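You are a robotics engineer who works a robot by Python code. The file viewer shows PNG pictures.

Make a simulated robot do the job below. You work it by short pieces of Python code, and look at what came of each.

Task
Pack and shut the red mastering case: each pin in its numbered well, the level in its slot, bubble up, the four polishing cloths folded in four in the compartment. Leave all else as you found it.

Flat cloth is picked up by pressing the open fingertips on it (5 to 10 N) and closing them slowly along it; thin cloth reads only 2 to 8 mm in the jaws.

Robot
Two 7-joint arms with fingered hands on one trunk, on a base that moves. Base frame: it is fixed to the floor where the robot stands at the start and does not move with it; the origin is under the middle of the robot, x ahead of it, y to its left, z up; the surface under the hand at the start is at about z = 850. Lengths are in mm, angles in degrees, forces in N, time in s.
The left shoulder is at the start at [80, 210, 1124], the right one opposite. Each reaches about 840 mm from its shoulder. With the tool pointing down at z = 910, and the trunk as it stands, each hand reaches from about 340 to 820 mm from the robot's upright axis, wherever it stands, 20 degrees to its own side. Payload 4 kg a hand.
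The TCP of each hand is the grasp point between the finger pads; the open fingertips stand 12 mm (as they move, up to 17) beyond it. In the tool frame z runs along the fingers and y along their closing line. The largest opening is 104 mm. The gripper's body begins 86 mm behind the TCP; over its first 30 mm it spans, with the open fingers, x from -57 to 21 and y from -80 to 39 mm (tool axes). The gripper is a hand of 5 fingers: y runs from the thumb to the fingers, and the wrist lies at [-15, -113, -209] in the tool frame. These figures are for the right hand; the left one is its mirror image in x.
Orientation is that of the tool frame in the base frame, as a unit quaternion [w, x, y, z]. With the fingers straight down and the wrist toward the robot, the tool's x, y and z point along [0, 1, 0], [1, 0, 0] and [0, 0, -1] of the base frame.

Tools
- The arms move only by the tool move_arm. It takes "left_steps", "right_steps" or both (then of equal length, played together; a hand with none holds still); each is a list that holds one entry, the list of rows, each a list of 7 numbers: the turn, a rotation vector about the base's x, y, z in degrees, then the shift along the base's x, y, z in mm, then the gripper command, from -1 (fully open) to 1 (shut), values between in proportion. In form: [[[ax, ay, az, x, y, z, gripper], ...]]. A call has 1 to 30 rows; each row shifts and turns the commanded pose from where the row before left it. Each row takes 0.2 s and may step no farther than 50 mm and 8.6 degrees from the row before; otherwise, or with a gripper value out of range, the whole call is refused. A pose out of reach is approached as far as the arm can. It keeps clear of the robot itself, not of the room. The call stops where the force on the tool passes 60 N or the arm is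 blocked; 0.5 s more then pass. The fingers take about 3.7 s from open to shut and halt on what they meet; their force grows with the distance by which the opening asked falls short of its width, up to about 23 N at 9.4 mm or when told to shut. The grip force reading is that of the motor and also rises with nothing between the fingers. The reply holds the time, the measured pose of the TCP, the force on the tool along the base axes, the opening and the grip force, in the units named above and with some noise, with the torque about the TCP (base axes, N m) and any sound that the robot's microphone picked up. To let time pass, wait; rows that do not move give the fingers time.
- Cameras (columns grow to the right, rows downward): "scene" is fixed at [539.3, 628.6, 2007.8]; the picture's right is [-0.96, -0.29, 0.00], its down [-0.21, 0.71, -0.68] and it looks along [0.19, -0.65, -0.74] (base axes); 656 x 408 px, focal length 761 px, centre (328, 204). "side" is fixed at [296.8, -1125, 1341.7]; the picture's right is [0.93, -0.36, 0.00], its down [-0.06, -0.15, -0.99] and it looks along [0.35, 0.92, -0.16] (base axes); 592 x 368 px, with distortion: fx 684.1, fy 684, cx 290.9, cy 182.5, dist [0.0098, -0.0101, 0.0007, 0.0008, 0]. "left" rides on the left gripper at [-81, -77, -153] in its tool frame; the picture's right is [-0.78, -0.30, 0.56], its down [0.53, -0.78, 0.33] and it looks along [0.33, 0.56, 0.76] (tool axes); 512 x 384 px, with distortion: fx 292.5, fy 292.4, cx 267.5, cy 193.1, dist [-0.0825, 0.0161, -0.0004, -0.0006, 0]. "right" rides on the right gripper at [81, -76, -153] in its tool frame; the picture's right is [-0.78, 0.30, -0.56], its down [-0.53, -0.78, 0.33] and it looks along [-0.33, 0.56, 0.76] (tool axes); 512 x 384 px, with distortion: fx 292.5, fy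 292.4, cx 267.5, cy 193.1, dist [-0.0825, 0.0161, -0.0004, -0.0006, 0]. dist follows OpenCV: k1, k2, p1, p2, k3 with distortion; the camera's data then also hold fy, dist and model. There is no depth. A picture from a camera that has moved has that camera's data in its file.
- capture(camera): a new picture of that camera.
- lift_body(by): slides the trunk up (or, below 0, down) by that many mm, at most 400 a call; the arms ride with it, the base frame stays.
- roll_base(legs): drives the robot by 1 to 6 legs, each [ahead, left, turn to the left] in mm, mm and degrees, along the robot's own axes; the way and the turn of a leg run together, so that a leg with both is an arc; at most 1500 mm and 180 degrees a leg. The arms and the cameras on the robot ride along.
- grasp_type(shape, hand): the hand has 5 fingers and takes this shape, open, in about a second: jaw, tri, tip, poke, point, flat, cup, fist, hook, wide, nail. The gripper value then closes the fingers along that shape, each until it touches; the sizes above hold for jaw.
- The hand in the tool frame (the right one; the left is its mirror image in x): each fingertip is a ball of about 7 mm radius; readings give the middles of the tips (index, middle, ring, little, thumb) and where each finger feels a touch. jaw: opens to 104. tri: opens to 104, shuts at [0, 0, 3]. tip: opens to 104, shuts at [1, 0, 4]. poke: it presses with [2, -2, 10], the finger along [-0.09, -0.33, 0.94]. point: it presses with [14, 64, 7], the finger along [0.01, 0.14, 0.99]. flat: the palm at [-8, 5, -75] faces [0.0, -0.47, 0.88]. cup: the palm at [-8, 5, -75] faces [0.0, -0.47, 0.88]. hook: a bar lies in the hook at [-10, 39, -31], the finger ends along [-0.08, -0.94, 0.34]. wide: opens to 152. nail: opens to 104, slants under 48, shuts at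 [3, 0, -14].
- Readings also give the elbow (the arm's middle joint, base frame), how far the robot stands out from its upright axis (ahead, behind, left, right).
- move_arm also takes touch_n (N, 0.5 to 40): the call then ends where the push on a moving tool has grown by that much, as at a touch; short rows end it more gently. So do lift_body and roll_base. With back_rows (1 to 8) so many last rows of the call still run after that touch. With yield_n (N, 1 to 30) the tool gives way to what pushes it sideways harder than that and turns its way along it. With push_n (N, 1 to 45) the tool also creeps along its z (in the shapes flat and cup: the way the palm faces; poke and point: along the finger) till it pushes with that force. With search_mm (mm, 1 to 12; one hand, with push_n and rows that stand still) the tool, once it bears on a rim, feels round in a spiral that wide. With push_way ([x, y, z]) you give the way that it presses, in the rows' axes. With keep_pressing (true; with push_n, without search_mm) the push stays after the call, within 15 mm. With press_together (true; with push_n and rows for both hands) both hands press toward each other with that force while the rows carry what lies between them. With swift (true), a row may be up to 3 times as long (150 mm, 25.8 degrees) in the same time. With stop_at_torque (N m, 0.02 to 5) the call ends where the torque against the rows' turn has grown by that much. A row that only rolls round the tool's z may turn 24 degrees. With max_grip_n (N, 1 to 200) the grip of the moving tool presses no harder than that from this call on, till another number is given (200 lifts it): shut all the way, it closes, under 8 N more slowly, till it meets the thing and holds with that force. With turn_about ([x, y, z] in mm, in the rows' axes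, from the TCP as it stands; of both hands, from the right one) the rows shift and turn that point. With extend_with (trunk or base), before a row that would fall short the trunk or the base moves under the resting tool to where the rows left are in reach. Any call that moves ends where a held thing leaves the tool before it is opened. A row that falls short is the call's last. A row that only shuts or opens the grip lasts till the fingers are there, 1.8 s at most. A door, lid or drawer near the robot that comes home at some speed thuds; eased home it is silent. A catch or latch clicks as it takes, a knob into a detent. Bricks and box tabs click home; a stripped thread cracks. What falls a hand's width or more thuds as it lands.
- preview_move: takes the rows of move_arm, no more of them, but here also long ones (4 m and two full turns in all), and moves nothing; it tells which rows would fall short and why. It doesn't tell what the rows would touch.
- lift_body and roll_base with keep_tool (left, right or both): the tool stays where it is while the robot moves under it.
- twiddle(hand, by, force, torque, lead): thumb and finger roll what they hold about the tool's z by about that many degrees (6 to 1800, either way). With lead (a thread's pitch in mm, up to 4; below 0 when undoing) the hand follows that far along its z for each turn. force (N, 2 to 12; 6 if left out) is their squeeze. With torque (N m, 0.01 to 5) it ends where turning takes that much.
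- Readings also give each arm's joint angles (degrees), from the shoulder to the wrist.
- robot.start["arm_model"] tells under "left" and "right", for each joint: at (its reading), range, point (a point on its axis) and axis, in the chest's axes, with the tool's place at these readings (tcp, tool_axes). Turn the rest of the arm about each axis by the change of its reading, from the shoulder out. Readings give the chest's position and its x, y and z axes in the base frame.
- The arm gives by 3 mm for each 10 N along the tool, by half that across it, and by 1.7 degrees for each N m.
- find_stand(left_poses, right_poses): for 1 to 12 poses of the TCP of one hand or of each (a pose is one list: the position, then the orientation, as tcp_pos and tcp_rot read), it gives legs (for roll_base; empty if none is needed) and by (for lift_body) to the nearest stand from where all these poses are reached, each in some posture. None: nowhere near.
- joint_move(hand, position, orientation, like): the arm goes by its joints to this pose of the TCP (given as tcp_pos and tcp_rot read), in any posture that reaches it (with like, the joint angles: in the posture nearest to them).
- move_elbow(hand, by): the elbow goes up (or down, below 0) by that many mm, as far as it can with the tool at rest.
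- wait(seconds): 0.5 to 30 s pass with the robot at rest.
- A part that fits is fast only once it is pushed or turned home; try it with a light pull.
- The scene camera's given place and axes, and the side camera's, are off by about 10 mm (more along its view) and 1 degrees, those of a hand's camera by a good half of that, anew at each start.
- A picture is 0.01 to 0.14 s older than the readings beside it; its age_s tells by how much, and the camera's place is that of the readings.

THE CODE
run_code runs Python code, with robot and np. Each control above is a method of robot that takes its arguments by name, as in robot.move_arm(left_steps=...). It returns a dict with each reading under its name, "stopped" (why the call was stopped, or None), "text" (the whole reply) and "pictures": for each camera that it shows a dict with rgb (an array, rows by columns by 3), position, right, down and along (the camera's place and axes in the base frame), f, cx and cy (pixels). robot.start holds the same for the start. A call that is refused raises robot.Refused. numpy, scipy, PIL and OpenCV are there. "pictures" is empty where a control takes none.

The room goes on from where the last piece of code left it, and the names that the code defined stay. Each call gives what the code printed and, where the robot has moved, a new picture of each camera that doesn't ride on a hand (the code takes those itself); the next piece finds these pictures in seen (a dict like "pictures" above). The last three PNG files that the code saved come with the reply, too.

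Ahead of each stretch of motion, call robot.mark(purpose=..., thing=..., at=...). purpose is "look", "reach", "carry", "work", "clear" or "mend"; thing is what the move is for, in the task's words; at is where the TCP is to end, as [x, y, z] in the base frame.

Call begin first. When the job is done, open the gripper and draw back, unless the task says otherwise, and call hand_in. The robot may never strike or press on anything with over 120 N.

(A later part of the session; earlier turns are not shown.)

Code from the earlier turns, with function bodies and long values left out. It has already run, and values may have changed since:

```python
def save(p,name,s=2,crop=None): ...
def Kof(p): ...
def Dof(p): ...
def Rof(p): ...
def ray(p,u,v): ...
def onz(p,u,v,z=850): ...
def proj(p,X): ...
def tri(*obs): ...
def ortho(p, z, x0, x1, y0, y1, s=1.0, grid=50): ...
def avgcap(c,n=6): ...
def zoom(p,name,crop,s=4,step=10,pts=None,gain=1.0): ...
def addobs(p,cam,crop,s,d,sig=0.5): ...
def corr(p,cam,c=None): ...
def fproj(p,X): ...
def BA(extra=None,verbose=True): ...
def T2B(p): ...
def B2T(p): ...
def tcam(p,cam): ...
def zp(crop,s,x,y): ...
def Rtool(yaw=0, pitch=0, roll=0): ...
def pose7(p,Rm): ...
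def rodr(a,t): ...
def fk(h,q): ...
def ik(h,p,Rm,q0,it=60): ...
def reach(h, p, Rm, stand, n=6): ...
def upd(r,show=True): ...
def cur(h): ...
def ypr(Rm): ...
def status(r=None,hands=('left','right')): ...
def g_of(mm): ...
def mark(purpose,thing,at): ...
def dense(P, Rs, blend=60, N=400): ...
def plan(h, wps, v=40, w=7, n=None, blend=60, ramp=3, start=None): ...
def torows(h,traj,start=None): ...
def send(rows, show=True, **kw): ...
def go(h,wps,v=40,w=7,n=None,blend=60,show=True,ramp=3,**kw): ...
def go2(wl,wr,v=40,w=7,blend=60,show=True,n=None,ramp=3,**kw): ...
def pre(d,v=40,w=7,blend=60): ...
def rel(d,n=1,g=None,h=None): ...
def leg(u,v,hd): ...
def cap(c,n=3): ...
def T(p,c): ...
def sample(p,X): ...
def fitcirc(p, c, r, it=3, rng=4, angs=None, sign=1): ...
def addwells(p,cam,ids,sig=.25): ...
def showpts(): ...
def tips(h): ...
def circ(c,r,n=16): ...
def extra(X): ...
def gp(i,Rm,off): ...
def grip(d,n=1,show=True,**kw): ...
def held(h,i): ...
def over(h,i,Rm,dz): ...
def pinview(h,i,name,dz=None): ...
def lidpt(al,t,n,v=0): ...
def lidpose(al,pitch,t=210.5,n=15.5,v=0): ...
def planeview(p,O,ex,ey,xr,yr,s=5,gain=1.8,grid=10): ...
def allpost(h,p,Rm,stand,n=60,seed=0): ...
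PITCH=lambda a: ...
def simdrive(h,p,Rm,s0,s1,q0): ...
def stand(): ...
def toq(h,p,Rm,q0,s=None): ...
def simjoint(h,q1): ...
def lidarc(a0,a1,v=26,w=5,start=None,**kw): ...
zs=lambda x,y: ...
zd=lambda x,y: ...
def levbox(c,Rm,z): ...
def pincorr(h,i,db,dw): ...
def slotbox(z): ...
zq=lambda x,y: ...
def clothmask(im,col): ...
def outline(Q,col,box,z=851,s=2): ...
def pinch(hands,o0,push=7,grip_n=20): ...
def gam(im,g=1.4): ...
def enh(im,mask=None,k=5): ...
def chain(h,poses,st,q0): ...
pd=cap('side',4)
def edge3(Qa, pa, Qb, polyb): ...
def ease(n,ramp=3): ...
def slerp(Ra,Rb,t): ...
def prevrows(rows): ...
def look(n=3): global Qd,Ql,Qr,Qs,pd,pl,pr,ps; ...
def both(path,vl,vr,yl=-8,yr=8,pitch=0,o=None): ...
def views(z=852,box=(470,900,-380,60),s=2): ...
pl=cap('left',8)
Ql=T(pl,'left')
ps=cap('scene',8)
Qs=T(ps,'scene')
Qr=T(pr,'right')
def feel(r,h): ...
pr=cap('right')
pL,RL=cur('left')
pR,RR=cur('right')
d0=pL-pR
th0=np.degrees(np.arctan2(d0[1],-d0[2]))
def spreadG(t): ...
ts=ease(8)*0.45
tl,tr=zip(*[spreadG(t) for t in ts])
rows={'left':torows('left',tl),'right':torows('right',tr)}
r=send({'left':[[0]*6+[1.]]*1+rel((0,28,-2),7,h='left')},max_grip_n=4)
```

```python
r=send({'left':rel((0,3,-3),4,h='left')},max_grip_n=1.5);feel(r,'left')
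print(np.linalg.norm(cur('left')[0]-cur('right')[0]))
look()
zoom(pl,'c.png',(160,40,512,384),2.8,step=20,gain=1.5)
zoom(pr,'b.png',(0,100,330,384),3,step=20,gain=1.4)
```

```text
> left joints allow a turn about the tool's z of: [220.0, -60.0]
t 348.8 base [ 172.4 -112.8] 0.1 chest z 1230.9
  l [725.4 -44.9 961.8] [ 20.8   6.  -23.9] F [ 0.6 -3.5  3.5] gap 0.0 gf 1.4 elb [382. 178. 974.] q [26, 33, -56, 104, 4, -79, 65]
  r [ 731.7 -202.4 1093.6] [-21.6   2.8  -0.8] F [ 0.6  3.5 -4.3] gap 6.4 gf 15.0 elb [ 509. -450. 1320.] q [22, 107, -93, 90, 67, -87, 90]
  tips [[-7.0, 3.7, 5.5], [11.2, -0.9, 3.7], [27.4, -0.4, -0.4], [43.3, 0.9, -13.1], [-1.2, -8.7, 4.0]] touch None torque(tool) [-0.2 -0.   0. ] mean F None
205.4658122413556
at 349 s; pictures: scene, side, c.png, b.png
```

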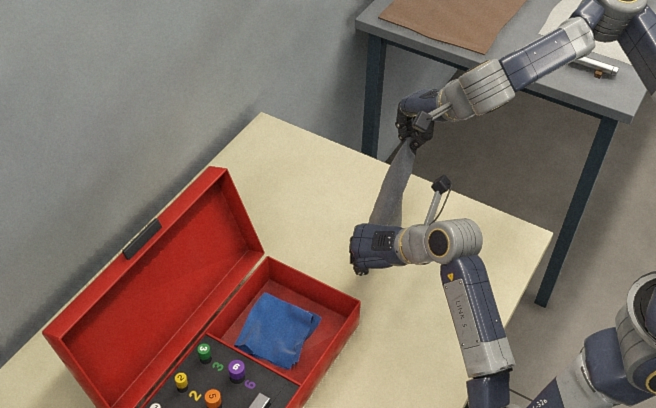

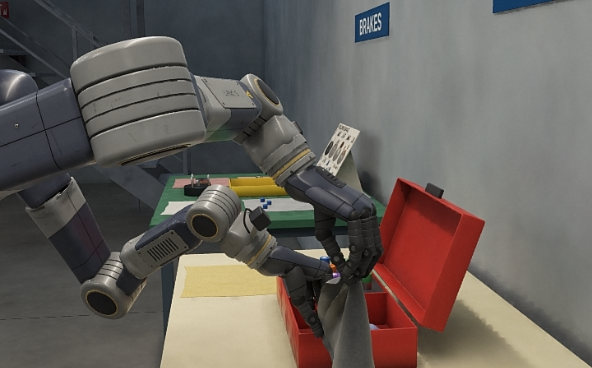

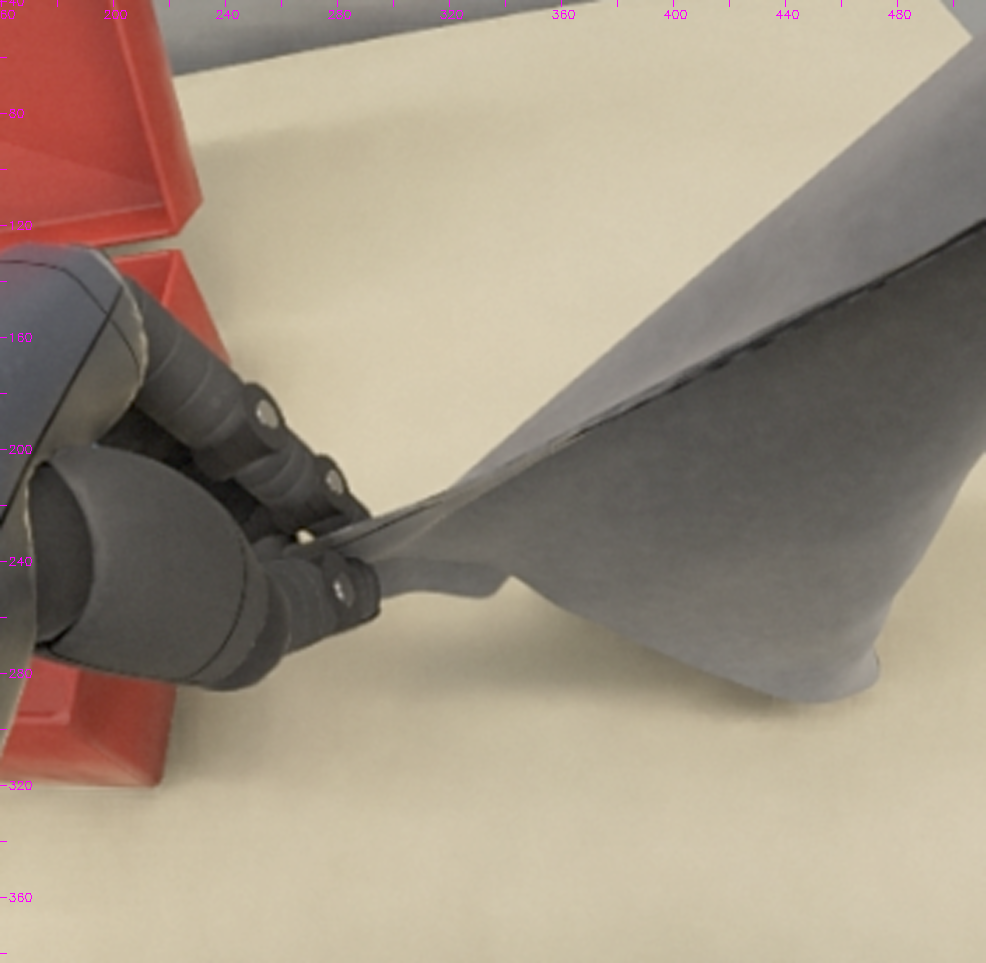

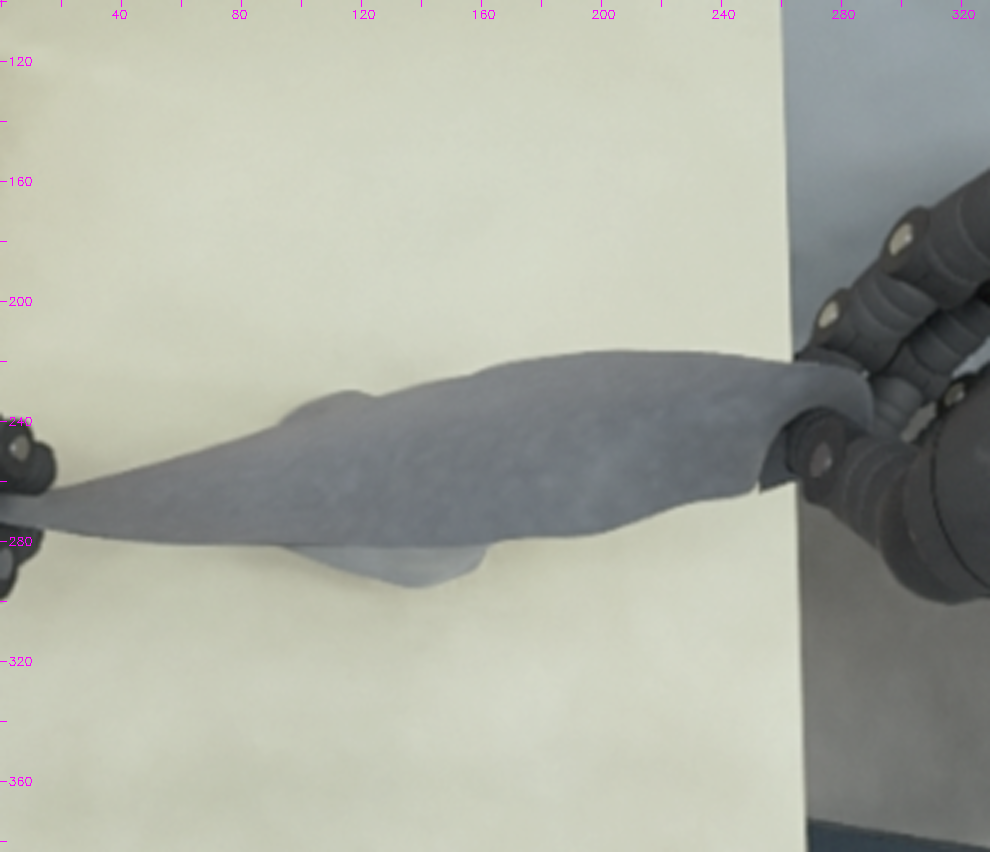

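```python
r=send({'left':rel((0,3,-3),4,h='left')},max_grip_n=1.5);feel(r,'left')
print(np.linalg.norm(cur('left')[0]-cur('right')[0]))
look()
zoom(pl,'c.png',(160,40,512,384),2.8,step=20,gain=1.5)
zoom(pl,'a.png',(245,190,345,280),10,step=10,gain=1.7)
```

```text
> left joints allow a turn about the tool's z of: [220.0, -60.0]
t 350.1 base [ 172.4 -112.8] 0.1 chest z 1230.9
  l [726.  -40.6 957.5] [ 20.8   6.  -23.7] F [ 0.1 -1.4  1.8] gap 0.0 gf 1.2 elb [379. 178. 972.] q [27, 32, -56, 103, 4, -78, 64]
  r [ 732.1 -203.2 1094.2] [-21.7   2.9  -0.9] F [ 0.8  1.3 -2.1] gap 6.7 gf 15.0 elb [ 508. -451. 1320.] q [22, 107, -93, 90, 67, -87, 90]
  tips [[-7.3, 2.8, 3.8], [11.2, -0.9, 3.7], [27.4, -0.4, -0.4], [43.3, 0.9, -13.1], [-1.2, -8.7, 4.0]] touch None torque(tool) [-0.1  0.   0.2] mean F None
212.52790405026818
at 351 s; pictures: scene, side, c.png, a.png
```

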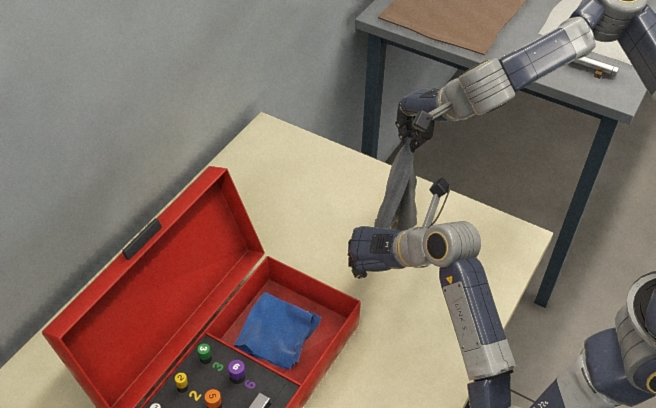

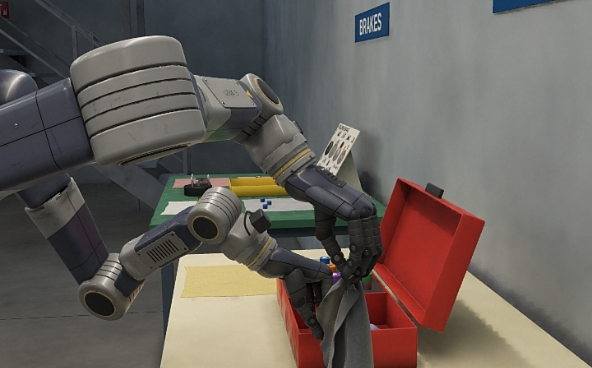

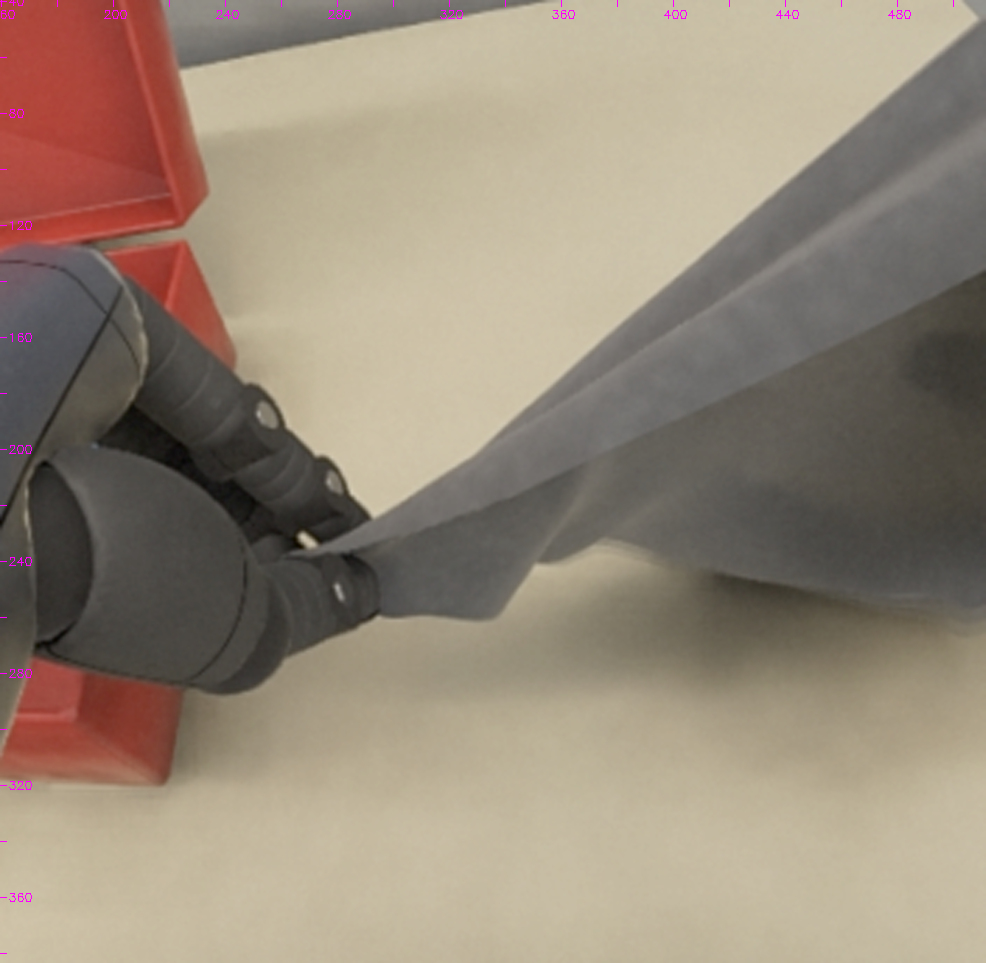

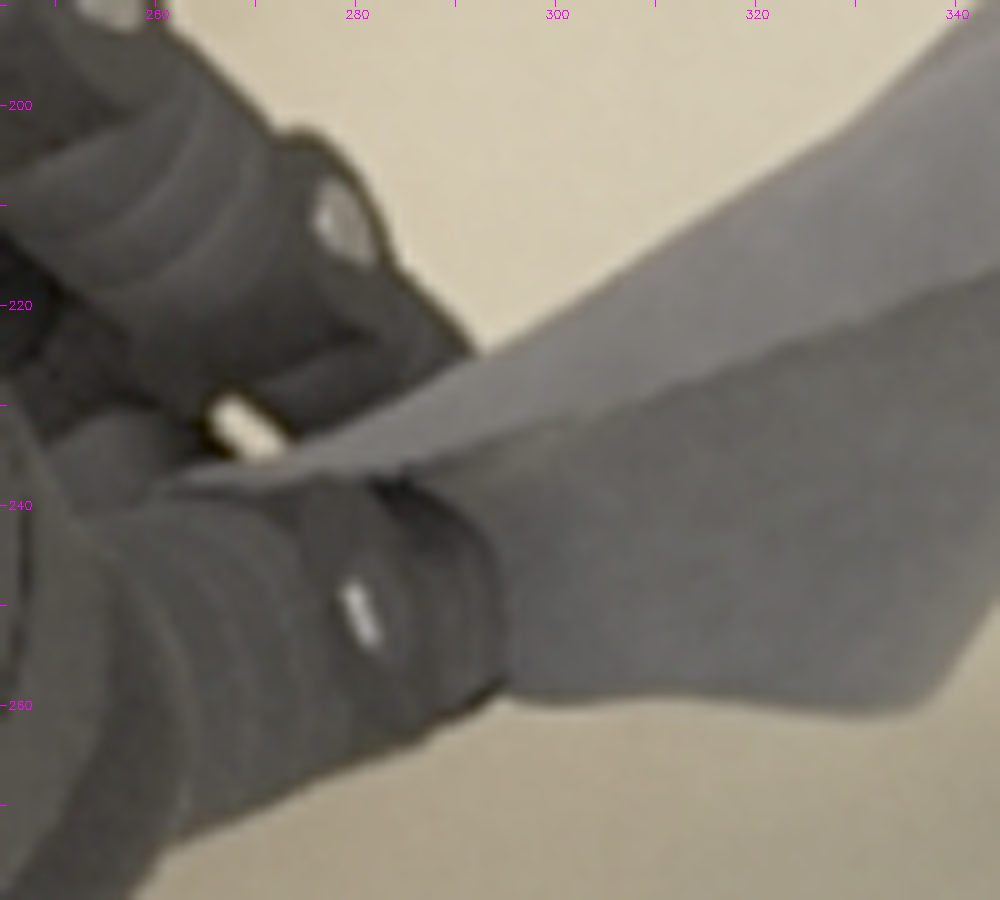

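```python
pL,RL=cur('left');pR,RR=cur('right');d0=pL-pR;th0=np.degrees(np.arctan2(d0[1],-d0[2]))
def spreadG(t):
    Rp=pR+(np.array([660,-268,1085])-pR)*t;th=np.radians(th0+(97-th0)*t);k=min(1,3*t);D=np.linalg.norm(d0)*(1-k)+206*k
    return (Rp+np.array([d0[0]*(1-t),D*np.sin(th),-D*np.cos(th)]),slerp(RL,Rtool(-8,0),min(1,1.15*t)),1.),(Rp,slerp(RR,Rtool(8,0),min(1,1.15*t)),1.)
tl,tr=zip(*[spreadG(t) for t in ease(13)]);rows={'left':[[0]*6+[1.]]+torows('left',tl),'right':[[0]*6+[1.]]+torows('right',tr)};prevrows(rows)
mark('carry','grey polishing cloth',tl[-1][0])
send(rows,max_grip_n=15)
look();look()
zoom(pl,'c.png',(0,0,512,384),2,step=20,gain=1.4)
zoom(pr,'b.png',(0,0,512,384),2,step=20,gain=1.4)
zoom(pd,'a.png',(240,200,400,368),6,step=10,gain=1.5)
```

```text
14 rows: ['every row is in reach', 'left fingertips at the last pose, as now bent (base frame): [[622.0, -235.0, 1106.0], [627.0, -217.0, 1106.0], [633.0, -203.0, 1110.0], [640.0, -188.0, 1123.0], [614.0, -225.0, 1106.0]]', 'right fingertips at the last pose, as now bent (base frame): [[583.0, -420.0, 1081.0], [578.0, -437.0, 1083.0], [575.0, -454.0, 1085.0], [575.0, -469.0, 1097.0], [569.0, -424.0, 1085.0]]']
  > left joints allow a turn about the tool's z of: [160.0, -80.0]
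  > right joints allow a turn about the tool's z of: [0.0, -170.0]
t 357.6 base [ 172.4 -112.8] 0.1 chest z 1231.0
  l [ 659.3  -63.7 1110.2] [-8.2  0.3  0.4] F [0.2 0.4 1.5] gap 0.0 gf 14.9 elb [ 515.  194. 1126.] q [17, 72, -53, 105, 41, -110, 50]
  r [ 659.7 -267.9 1085.6] [ 8.1 -0.   0.2] F [ 1.   1.7 -1.5] gap 6.7 gf 15.1 elb [ 418. -570. 1278.] q [52, 100, -82, 112, 72, -72, 57]
at 358 s; pictures: scene, side, c.png, b.png, a.png
```

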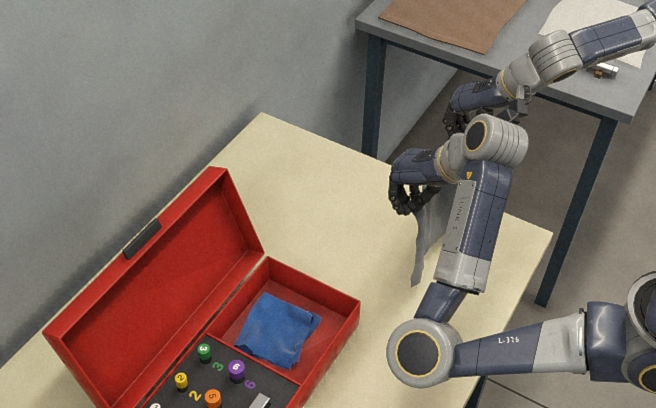

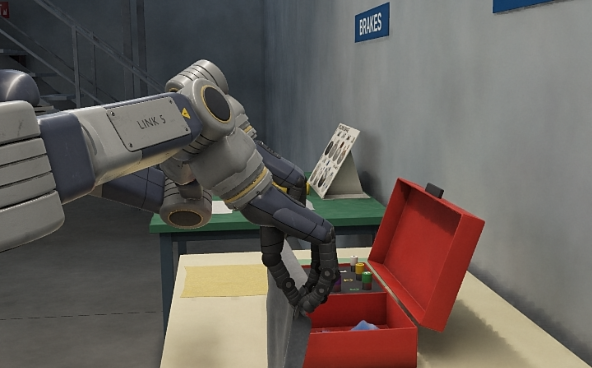

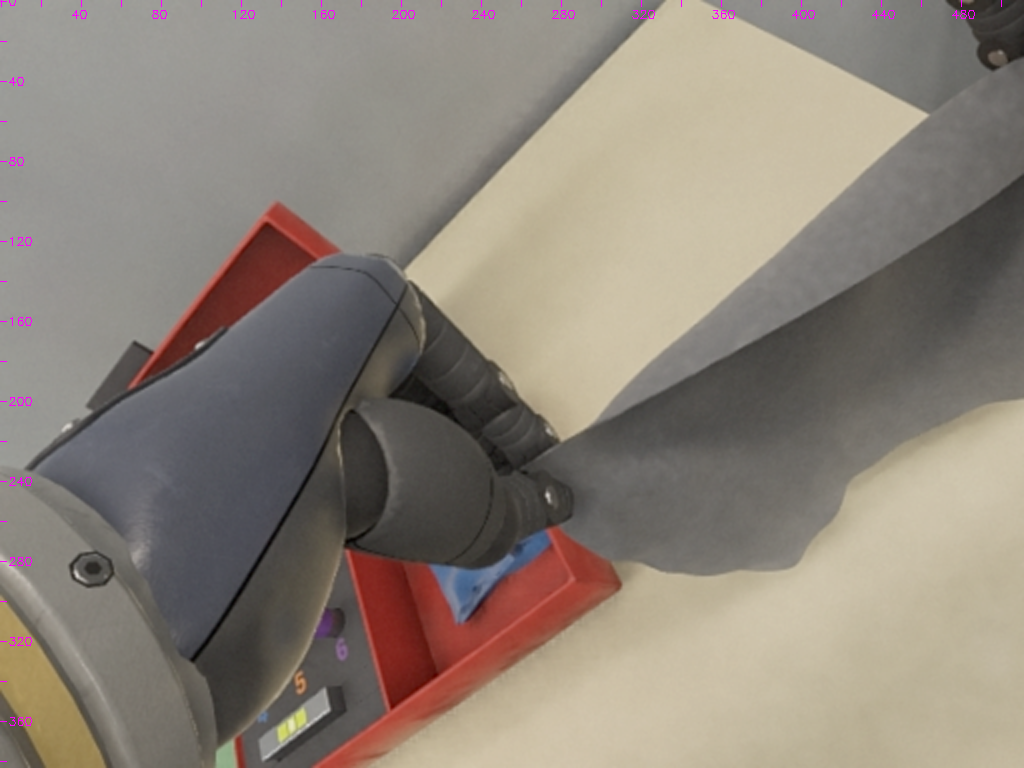

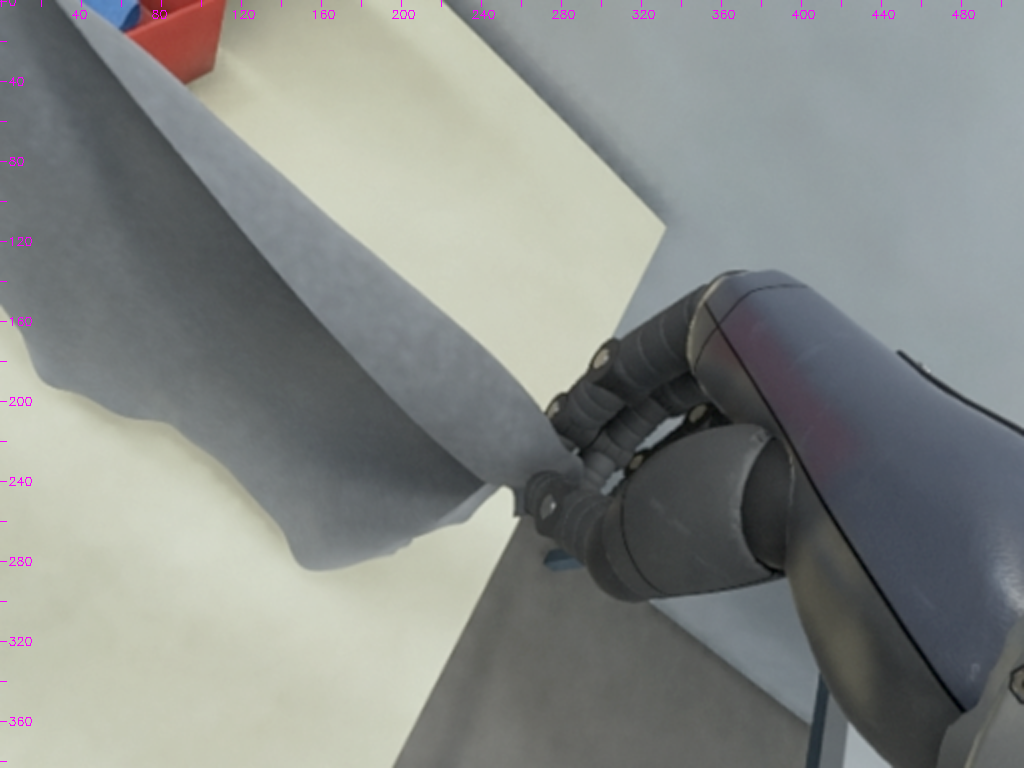

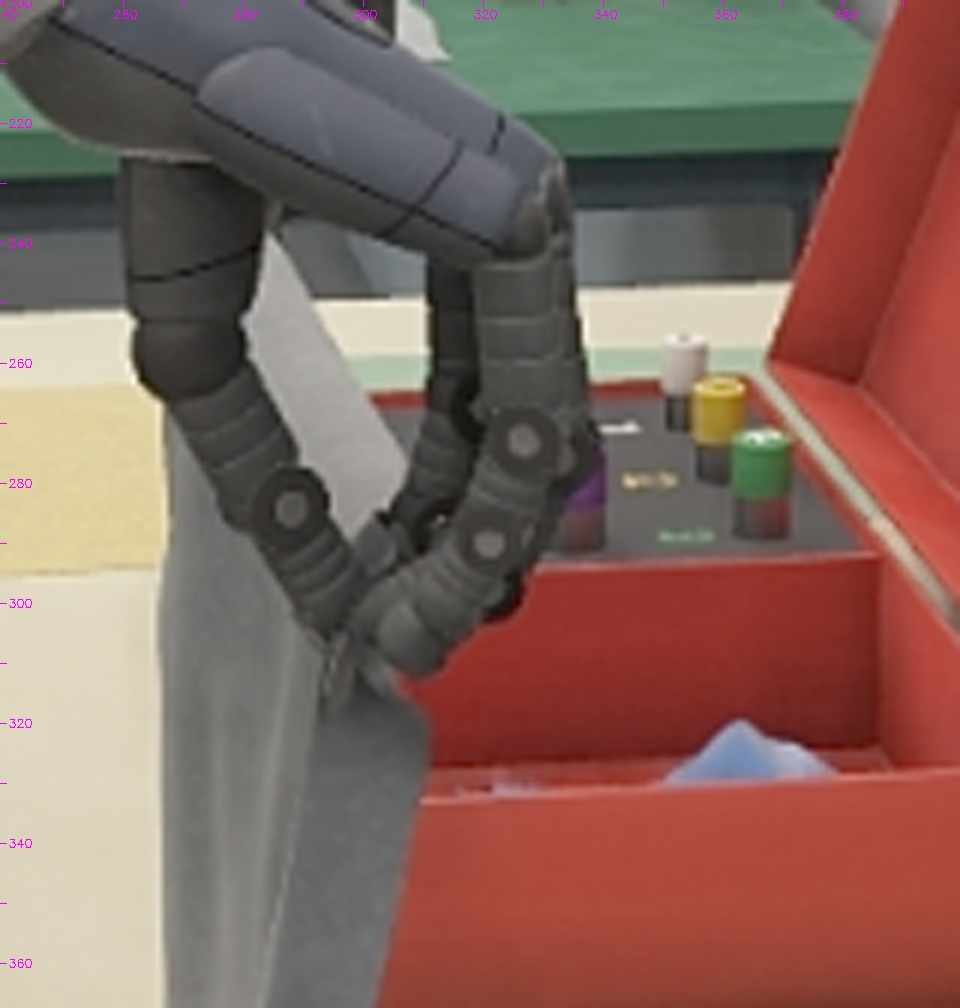

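```python
c=tri((Ql,398,282),(Qs,412,287));print(c)
e=[(398,282),(405,268),(420,252),(423,240),(450,222),(490,204),(511,199)]
for p in [(22,190),(60,207),(85,211),(110,230)]: print(edge3(Qr,p,Ql,e))
for z in (870,890):
    print(z,[np.round(onz(Qr,*p,z)) for p in [(22,190),(60,207),(85,211),(110,230),(141,262),(150,283),(175,282),(205,272)]])
zoom(pr,'b.png',(110,200,300,320),6,step=10,gain=1.5)
zoom(ps,'a.png',(380,170,480,300),7,step=10,gain=1.3)
```

```text
(array([643.9, -80.4, 862.7]), [4.2, 4.2])
(np.float64(0.04282369723559382), array([633.5, -87.6, 902.5]), array([398.9, 280.2]))
(np.float64(0.00965402476446386), array([ 597.9, -168.3, 1109.9]), array([497.5, 202.2]))
(np.float64(0.00023259389003232035), array([ 653.2, -143.4,  903.7]), array([427.8, 236.8]))
(np.float64(0.5761970417828394), array([ 656.1, -173.8,  887.8]), array([450., 222.]))
870 [array([640., -77., 870.]), array([ 649., -116.,  870.]), array([ 662., -138.,  870.]), array([ 661., -173.,  870.]), array([ 652., -223.,  870.]), array([ 639., -246.,  870.]), array([ 656., -271.,  870.]), array([ 688., -296.,  870.])]
890 [array([636., -84., 890.]), array([ 645., -121.,  890.]), array([ 657., -141.,  890.]), array([ 656., -174.,  890.]), array([ 648., -222.,  890.]), array([ 635., -244.,  890.]), array([ 651., -266.,  890.]), array([ 681., -291.,  890.])]
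at 358 s; pictures: b.png, a.png
```

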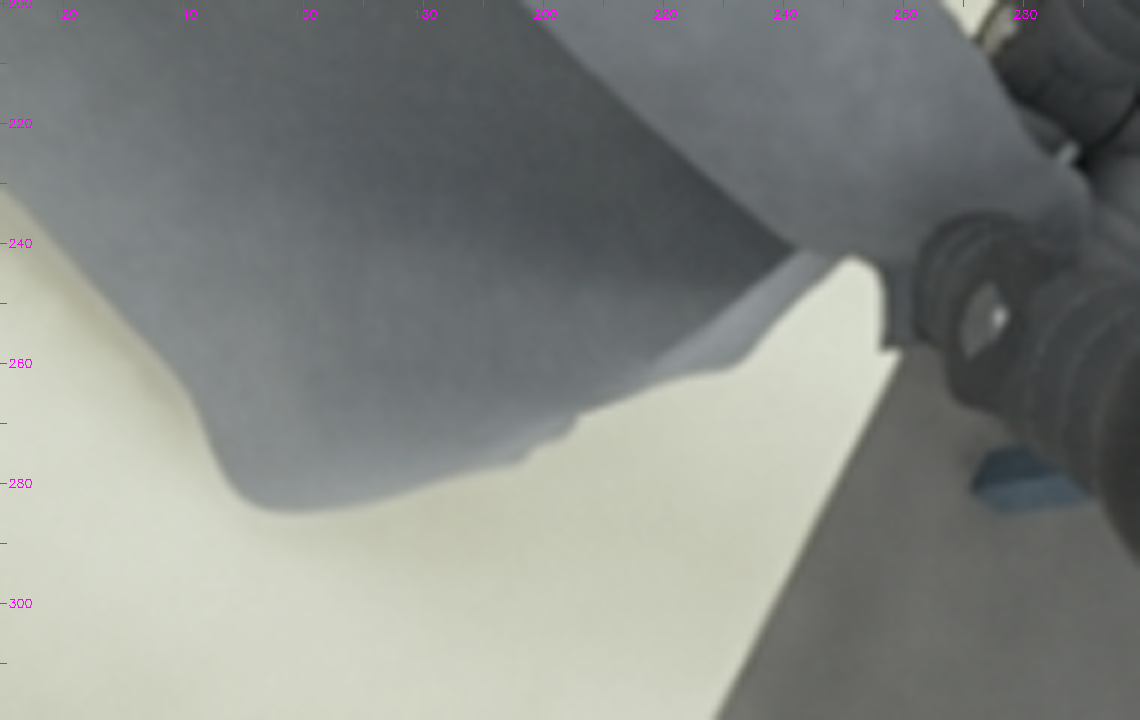

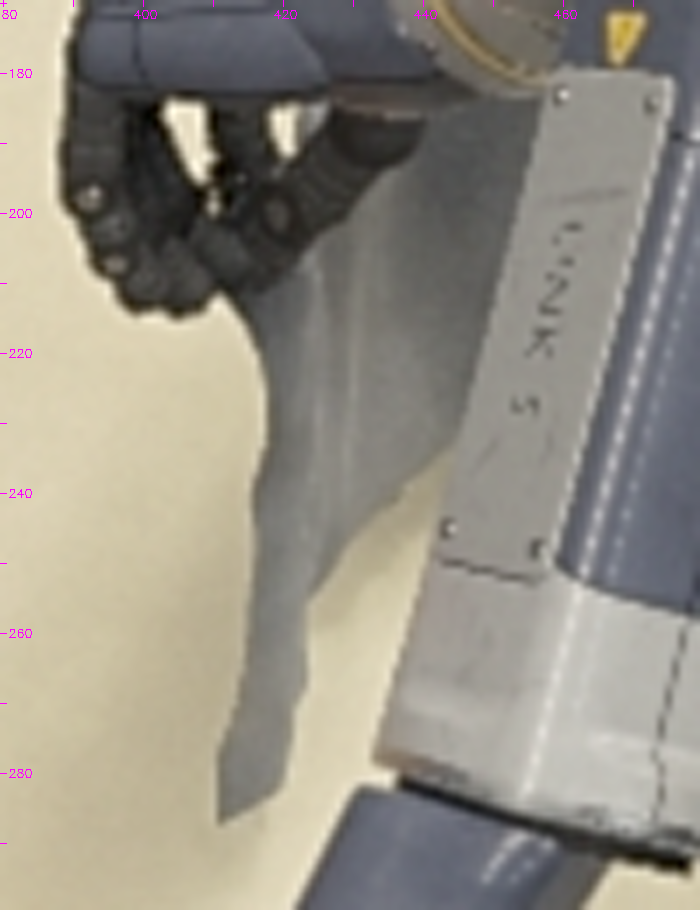

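```python
wl=[((662,-64,1078),Rtool(-8,0),None),((700,-64,1055),None,None),((828,-64,938),None,None)]
wr=[((662,-270,1053),Rtool(8,0),None),((700,-270,1030),None,None),((828,-270,913),None,None)]
pre({'left':wl,'right':wr},v=22)
mark('work','grey polishing cloth',(828,-64,938))
go2(wl,wr,v=22,blend=40)
look()
views(852,(560,900,-380,20),2.4)
```

```text
15 rows: every row is in reach
left fingertips at the last pose, as now bent (base frame): [[788.0, -274.0, 933.0], [790.0, -259.0, 933.0], [796.0, -246.0, 937.0], [803.0, -231.0, 950.0], [782.0, -265.0, 934.0]]
right fingertips at the last pose, as now bent (base frame): [[745.0, -465.0, 908.0], [740.0, -482.0, 911.0], [737.0, -498.0, 913.0], [737.0, -513.0, 925.0], [732.0, -468.0, 913.0]]
  > left joints allow a turn about the tool's z of: [80.0, -80.0]
  > right joints allow a turn about the tool's z of: [100.0, -80.0]
t 363.4 base [ 172.4 -112.8] 0.1 chest z 1231.4
  l [828.1 -63.4 936.8] [-8.1 -0.3  0.1] F [0.1 0.8 2.1] gap 0.0 gf 15.4 elb [ 503.  171. 1086.] q [13, 63, -62, 64, 33, -69, 35]
  r [ 828.  -269.3  912.1] [ 8.1 -0.2 -0.2] F [ 0.2  1.1 -0.5] gap 6.7 gf 15.1 elb [ 493. -495. 1179.] q [31, 79, -98, 68, 59, -48, 40]
at 363 s; pictures: scene, side, a.png, b.png, c.png
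```

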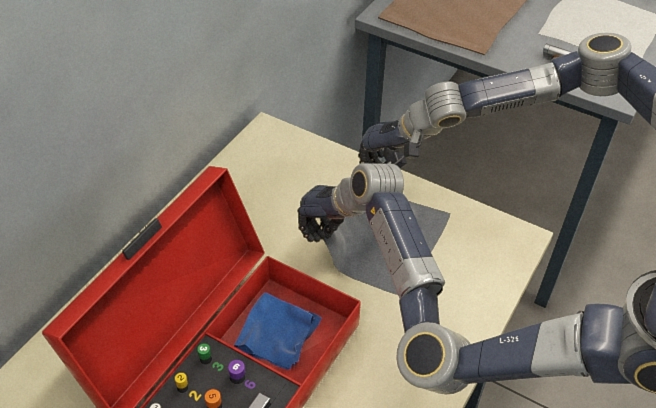

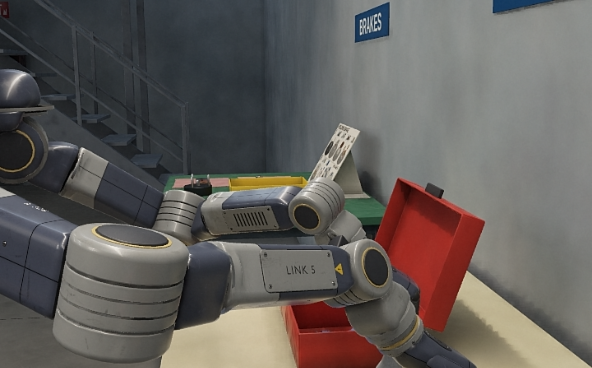

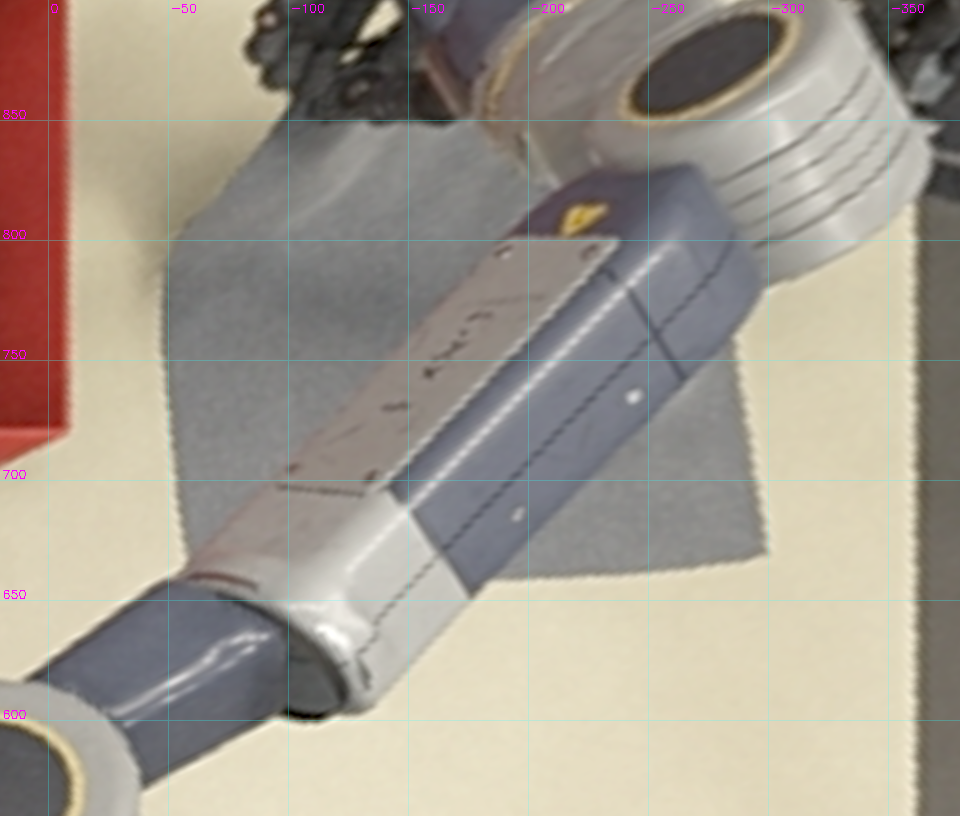

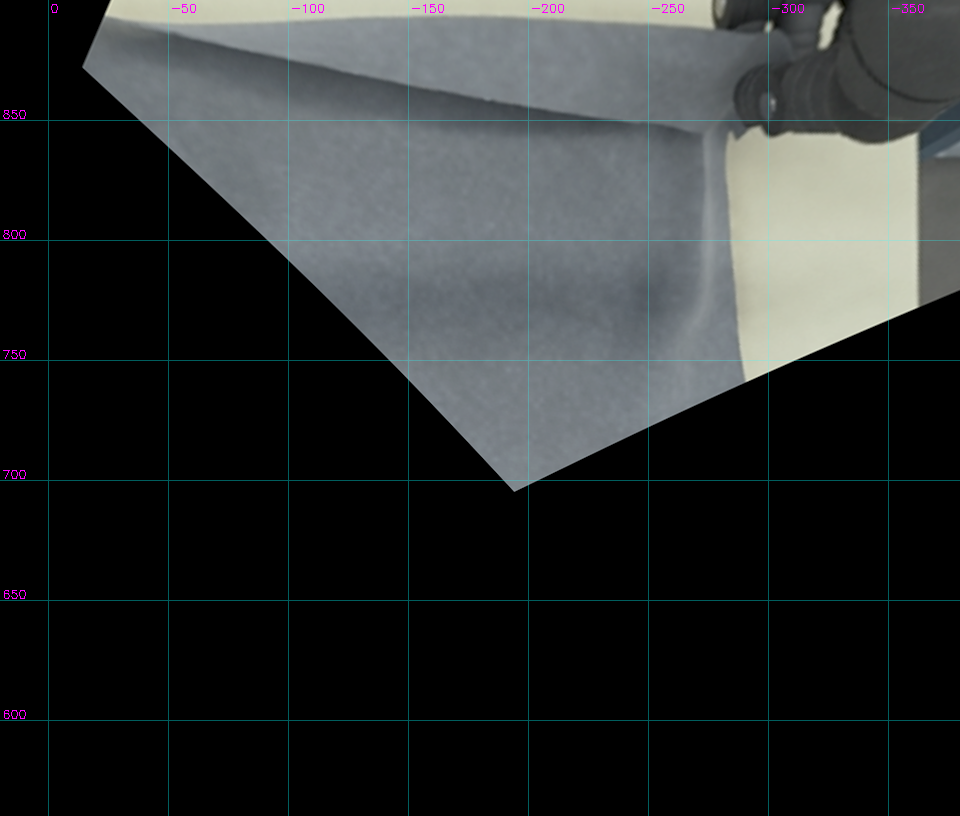

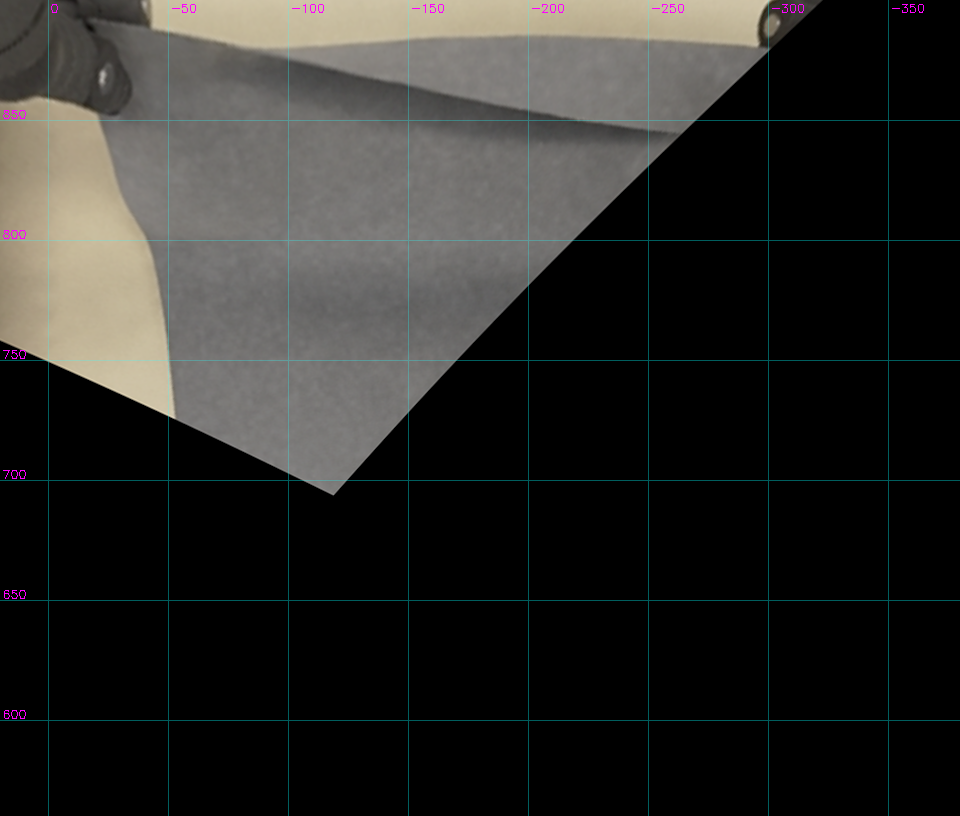

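```python
wl=[((745,-67,935),Rtool(-8,0),None),((685,-71,900),None,None),((667,-72,880),None,None),((666,-72,870),None,None)]
wr=[((765,-272,922),Rtool(8,0),None),((705,-276,898),None,None),((688,-277,885),None,None),((697,-277,870),None,None)]
mark('work','grey polishing cloth',(666,-72,870))
go2(wl,wr,v=20,blend=16)
look()
views(854,(560,900,-380,20),2.4)
```

```text
> left joints allow a turn about the tool's z of: [200.0, -60.0]
  > right joints allow a turn about the tool's z of: [150.0, -30.0]
t 366.4 base [ 172.4 -112.8] 0.1 chest z 1230.7
  l [665.9 -72.3 870.8] [-7.6  0.2 -0.3] F [ 0.8 -0.2  2. ] gap 0.0 gf 14.9 elb [405. 209. 999.] q [30, 40, -80, 98, 13, -78, 49]
  r [ 696.9 -277.5  870.4] [ 7.7 -0.1  0.1] F [ 1.3 -0.4  0.8] gap 6.7 gf 15.0 elb [ 427. -554. 1153.] q [48, 74, -108, 98, 38, -52, 62]
at 366 s; pictures: scene, side, a.png, b.png, c.png
```

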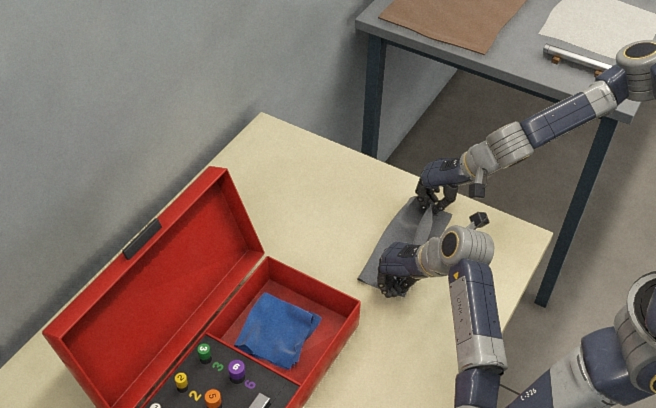

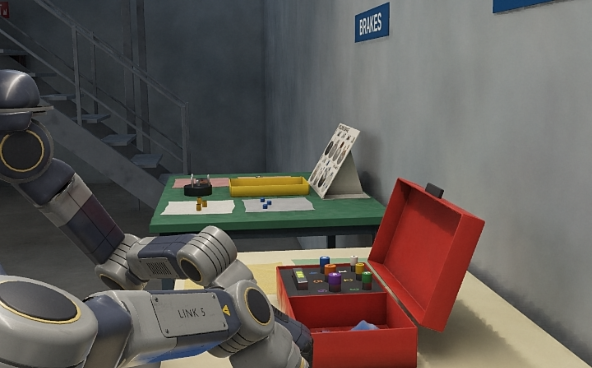

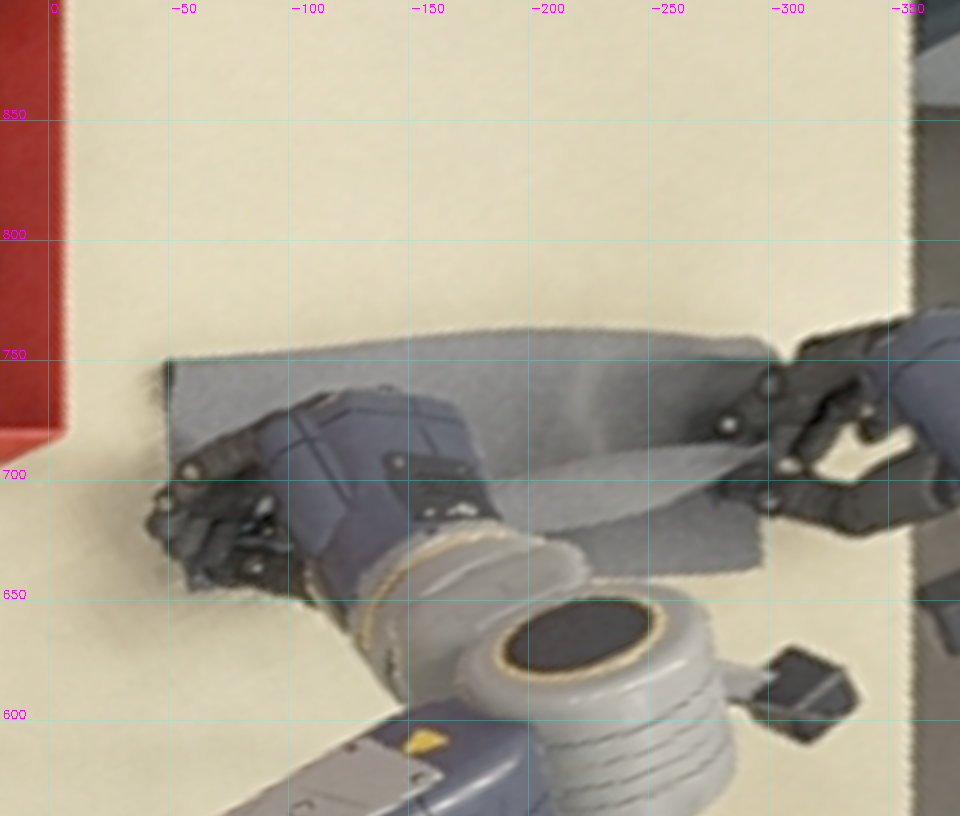

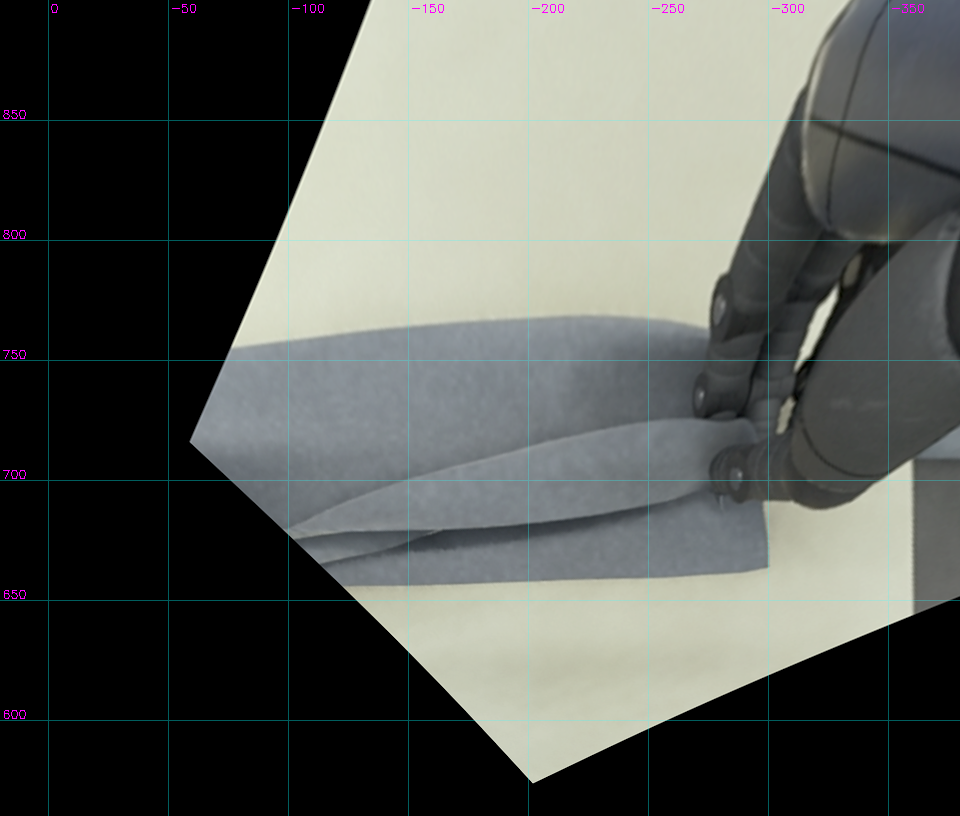

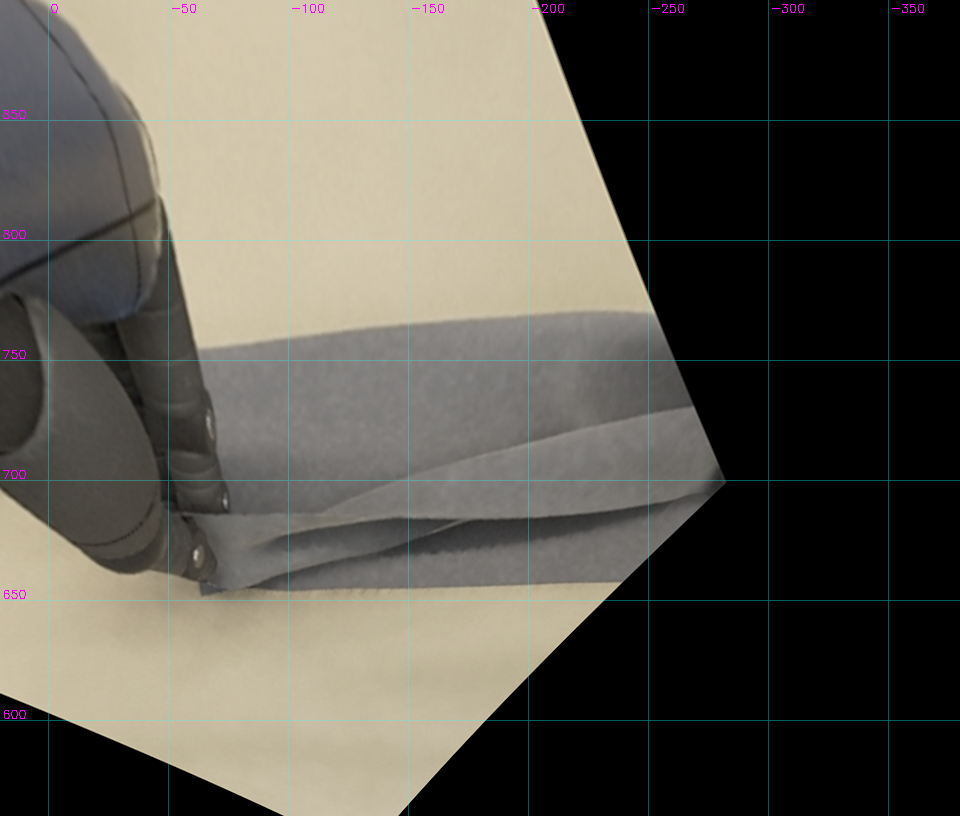

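```python
send({'left':rel((-7,1,1),3,h='left'),'right':rel((-17,-1,2),3,h='right')},show=False)
look();views(854,(560,900,-380,20),2.4);status()
```

```text
t 367.3 base [ 172.4 -112.8] 0.1 chest z 1230.7
  l [658.2 -71.7 871.6] [-7.6  0.2 -0.3] F [0.7 0.4 0.9] gap 0.0 gf 14.6 elb [401. 210. 996.] q [32, 39, -81, 100, 12, -79, 50]
  r [ 679.3 -278.7  872.4] [ 7.7 -0.1  0.2] F [1.9 1.3 1.1] gap 6.7 gf 15.4 elb [ 418. -561. 1150.] q [51, 73, -109, 101, 36, -54, 63]
at 367 s; pictures: scene, side, a.png, b.png, c.png
```

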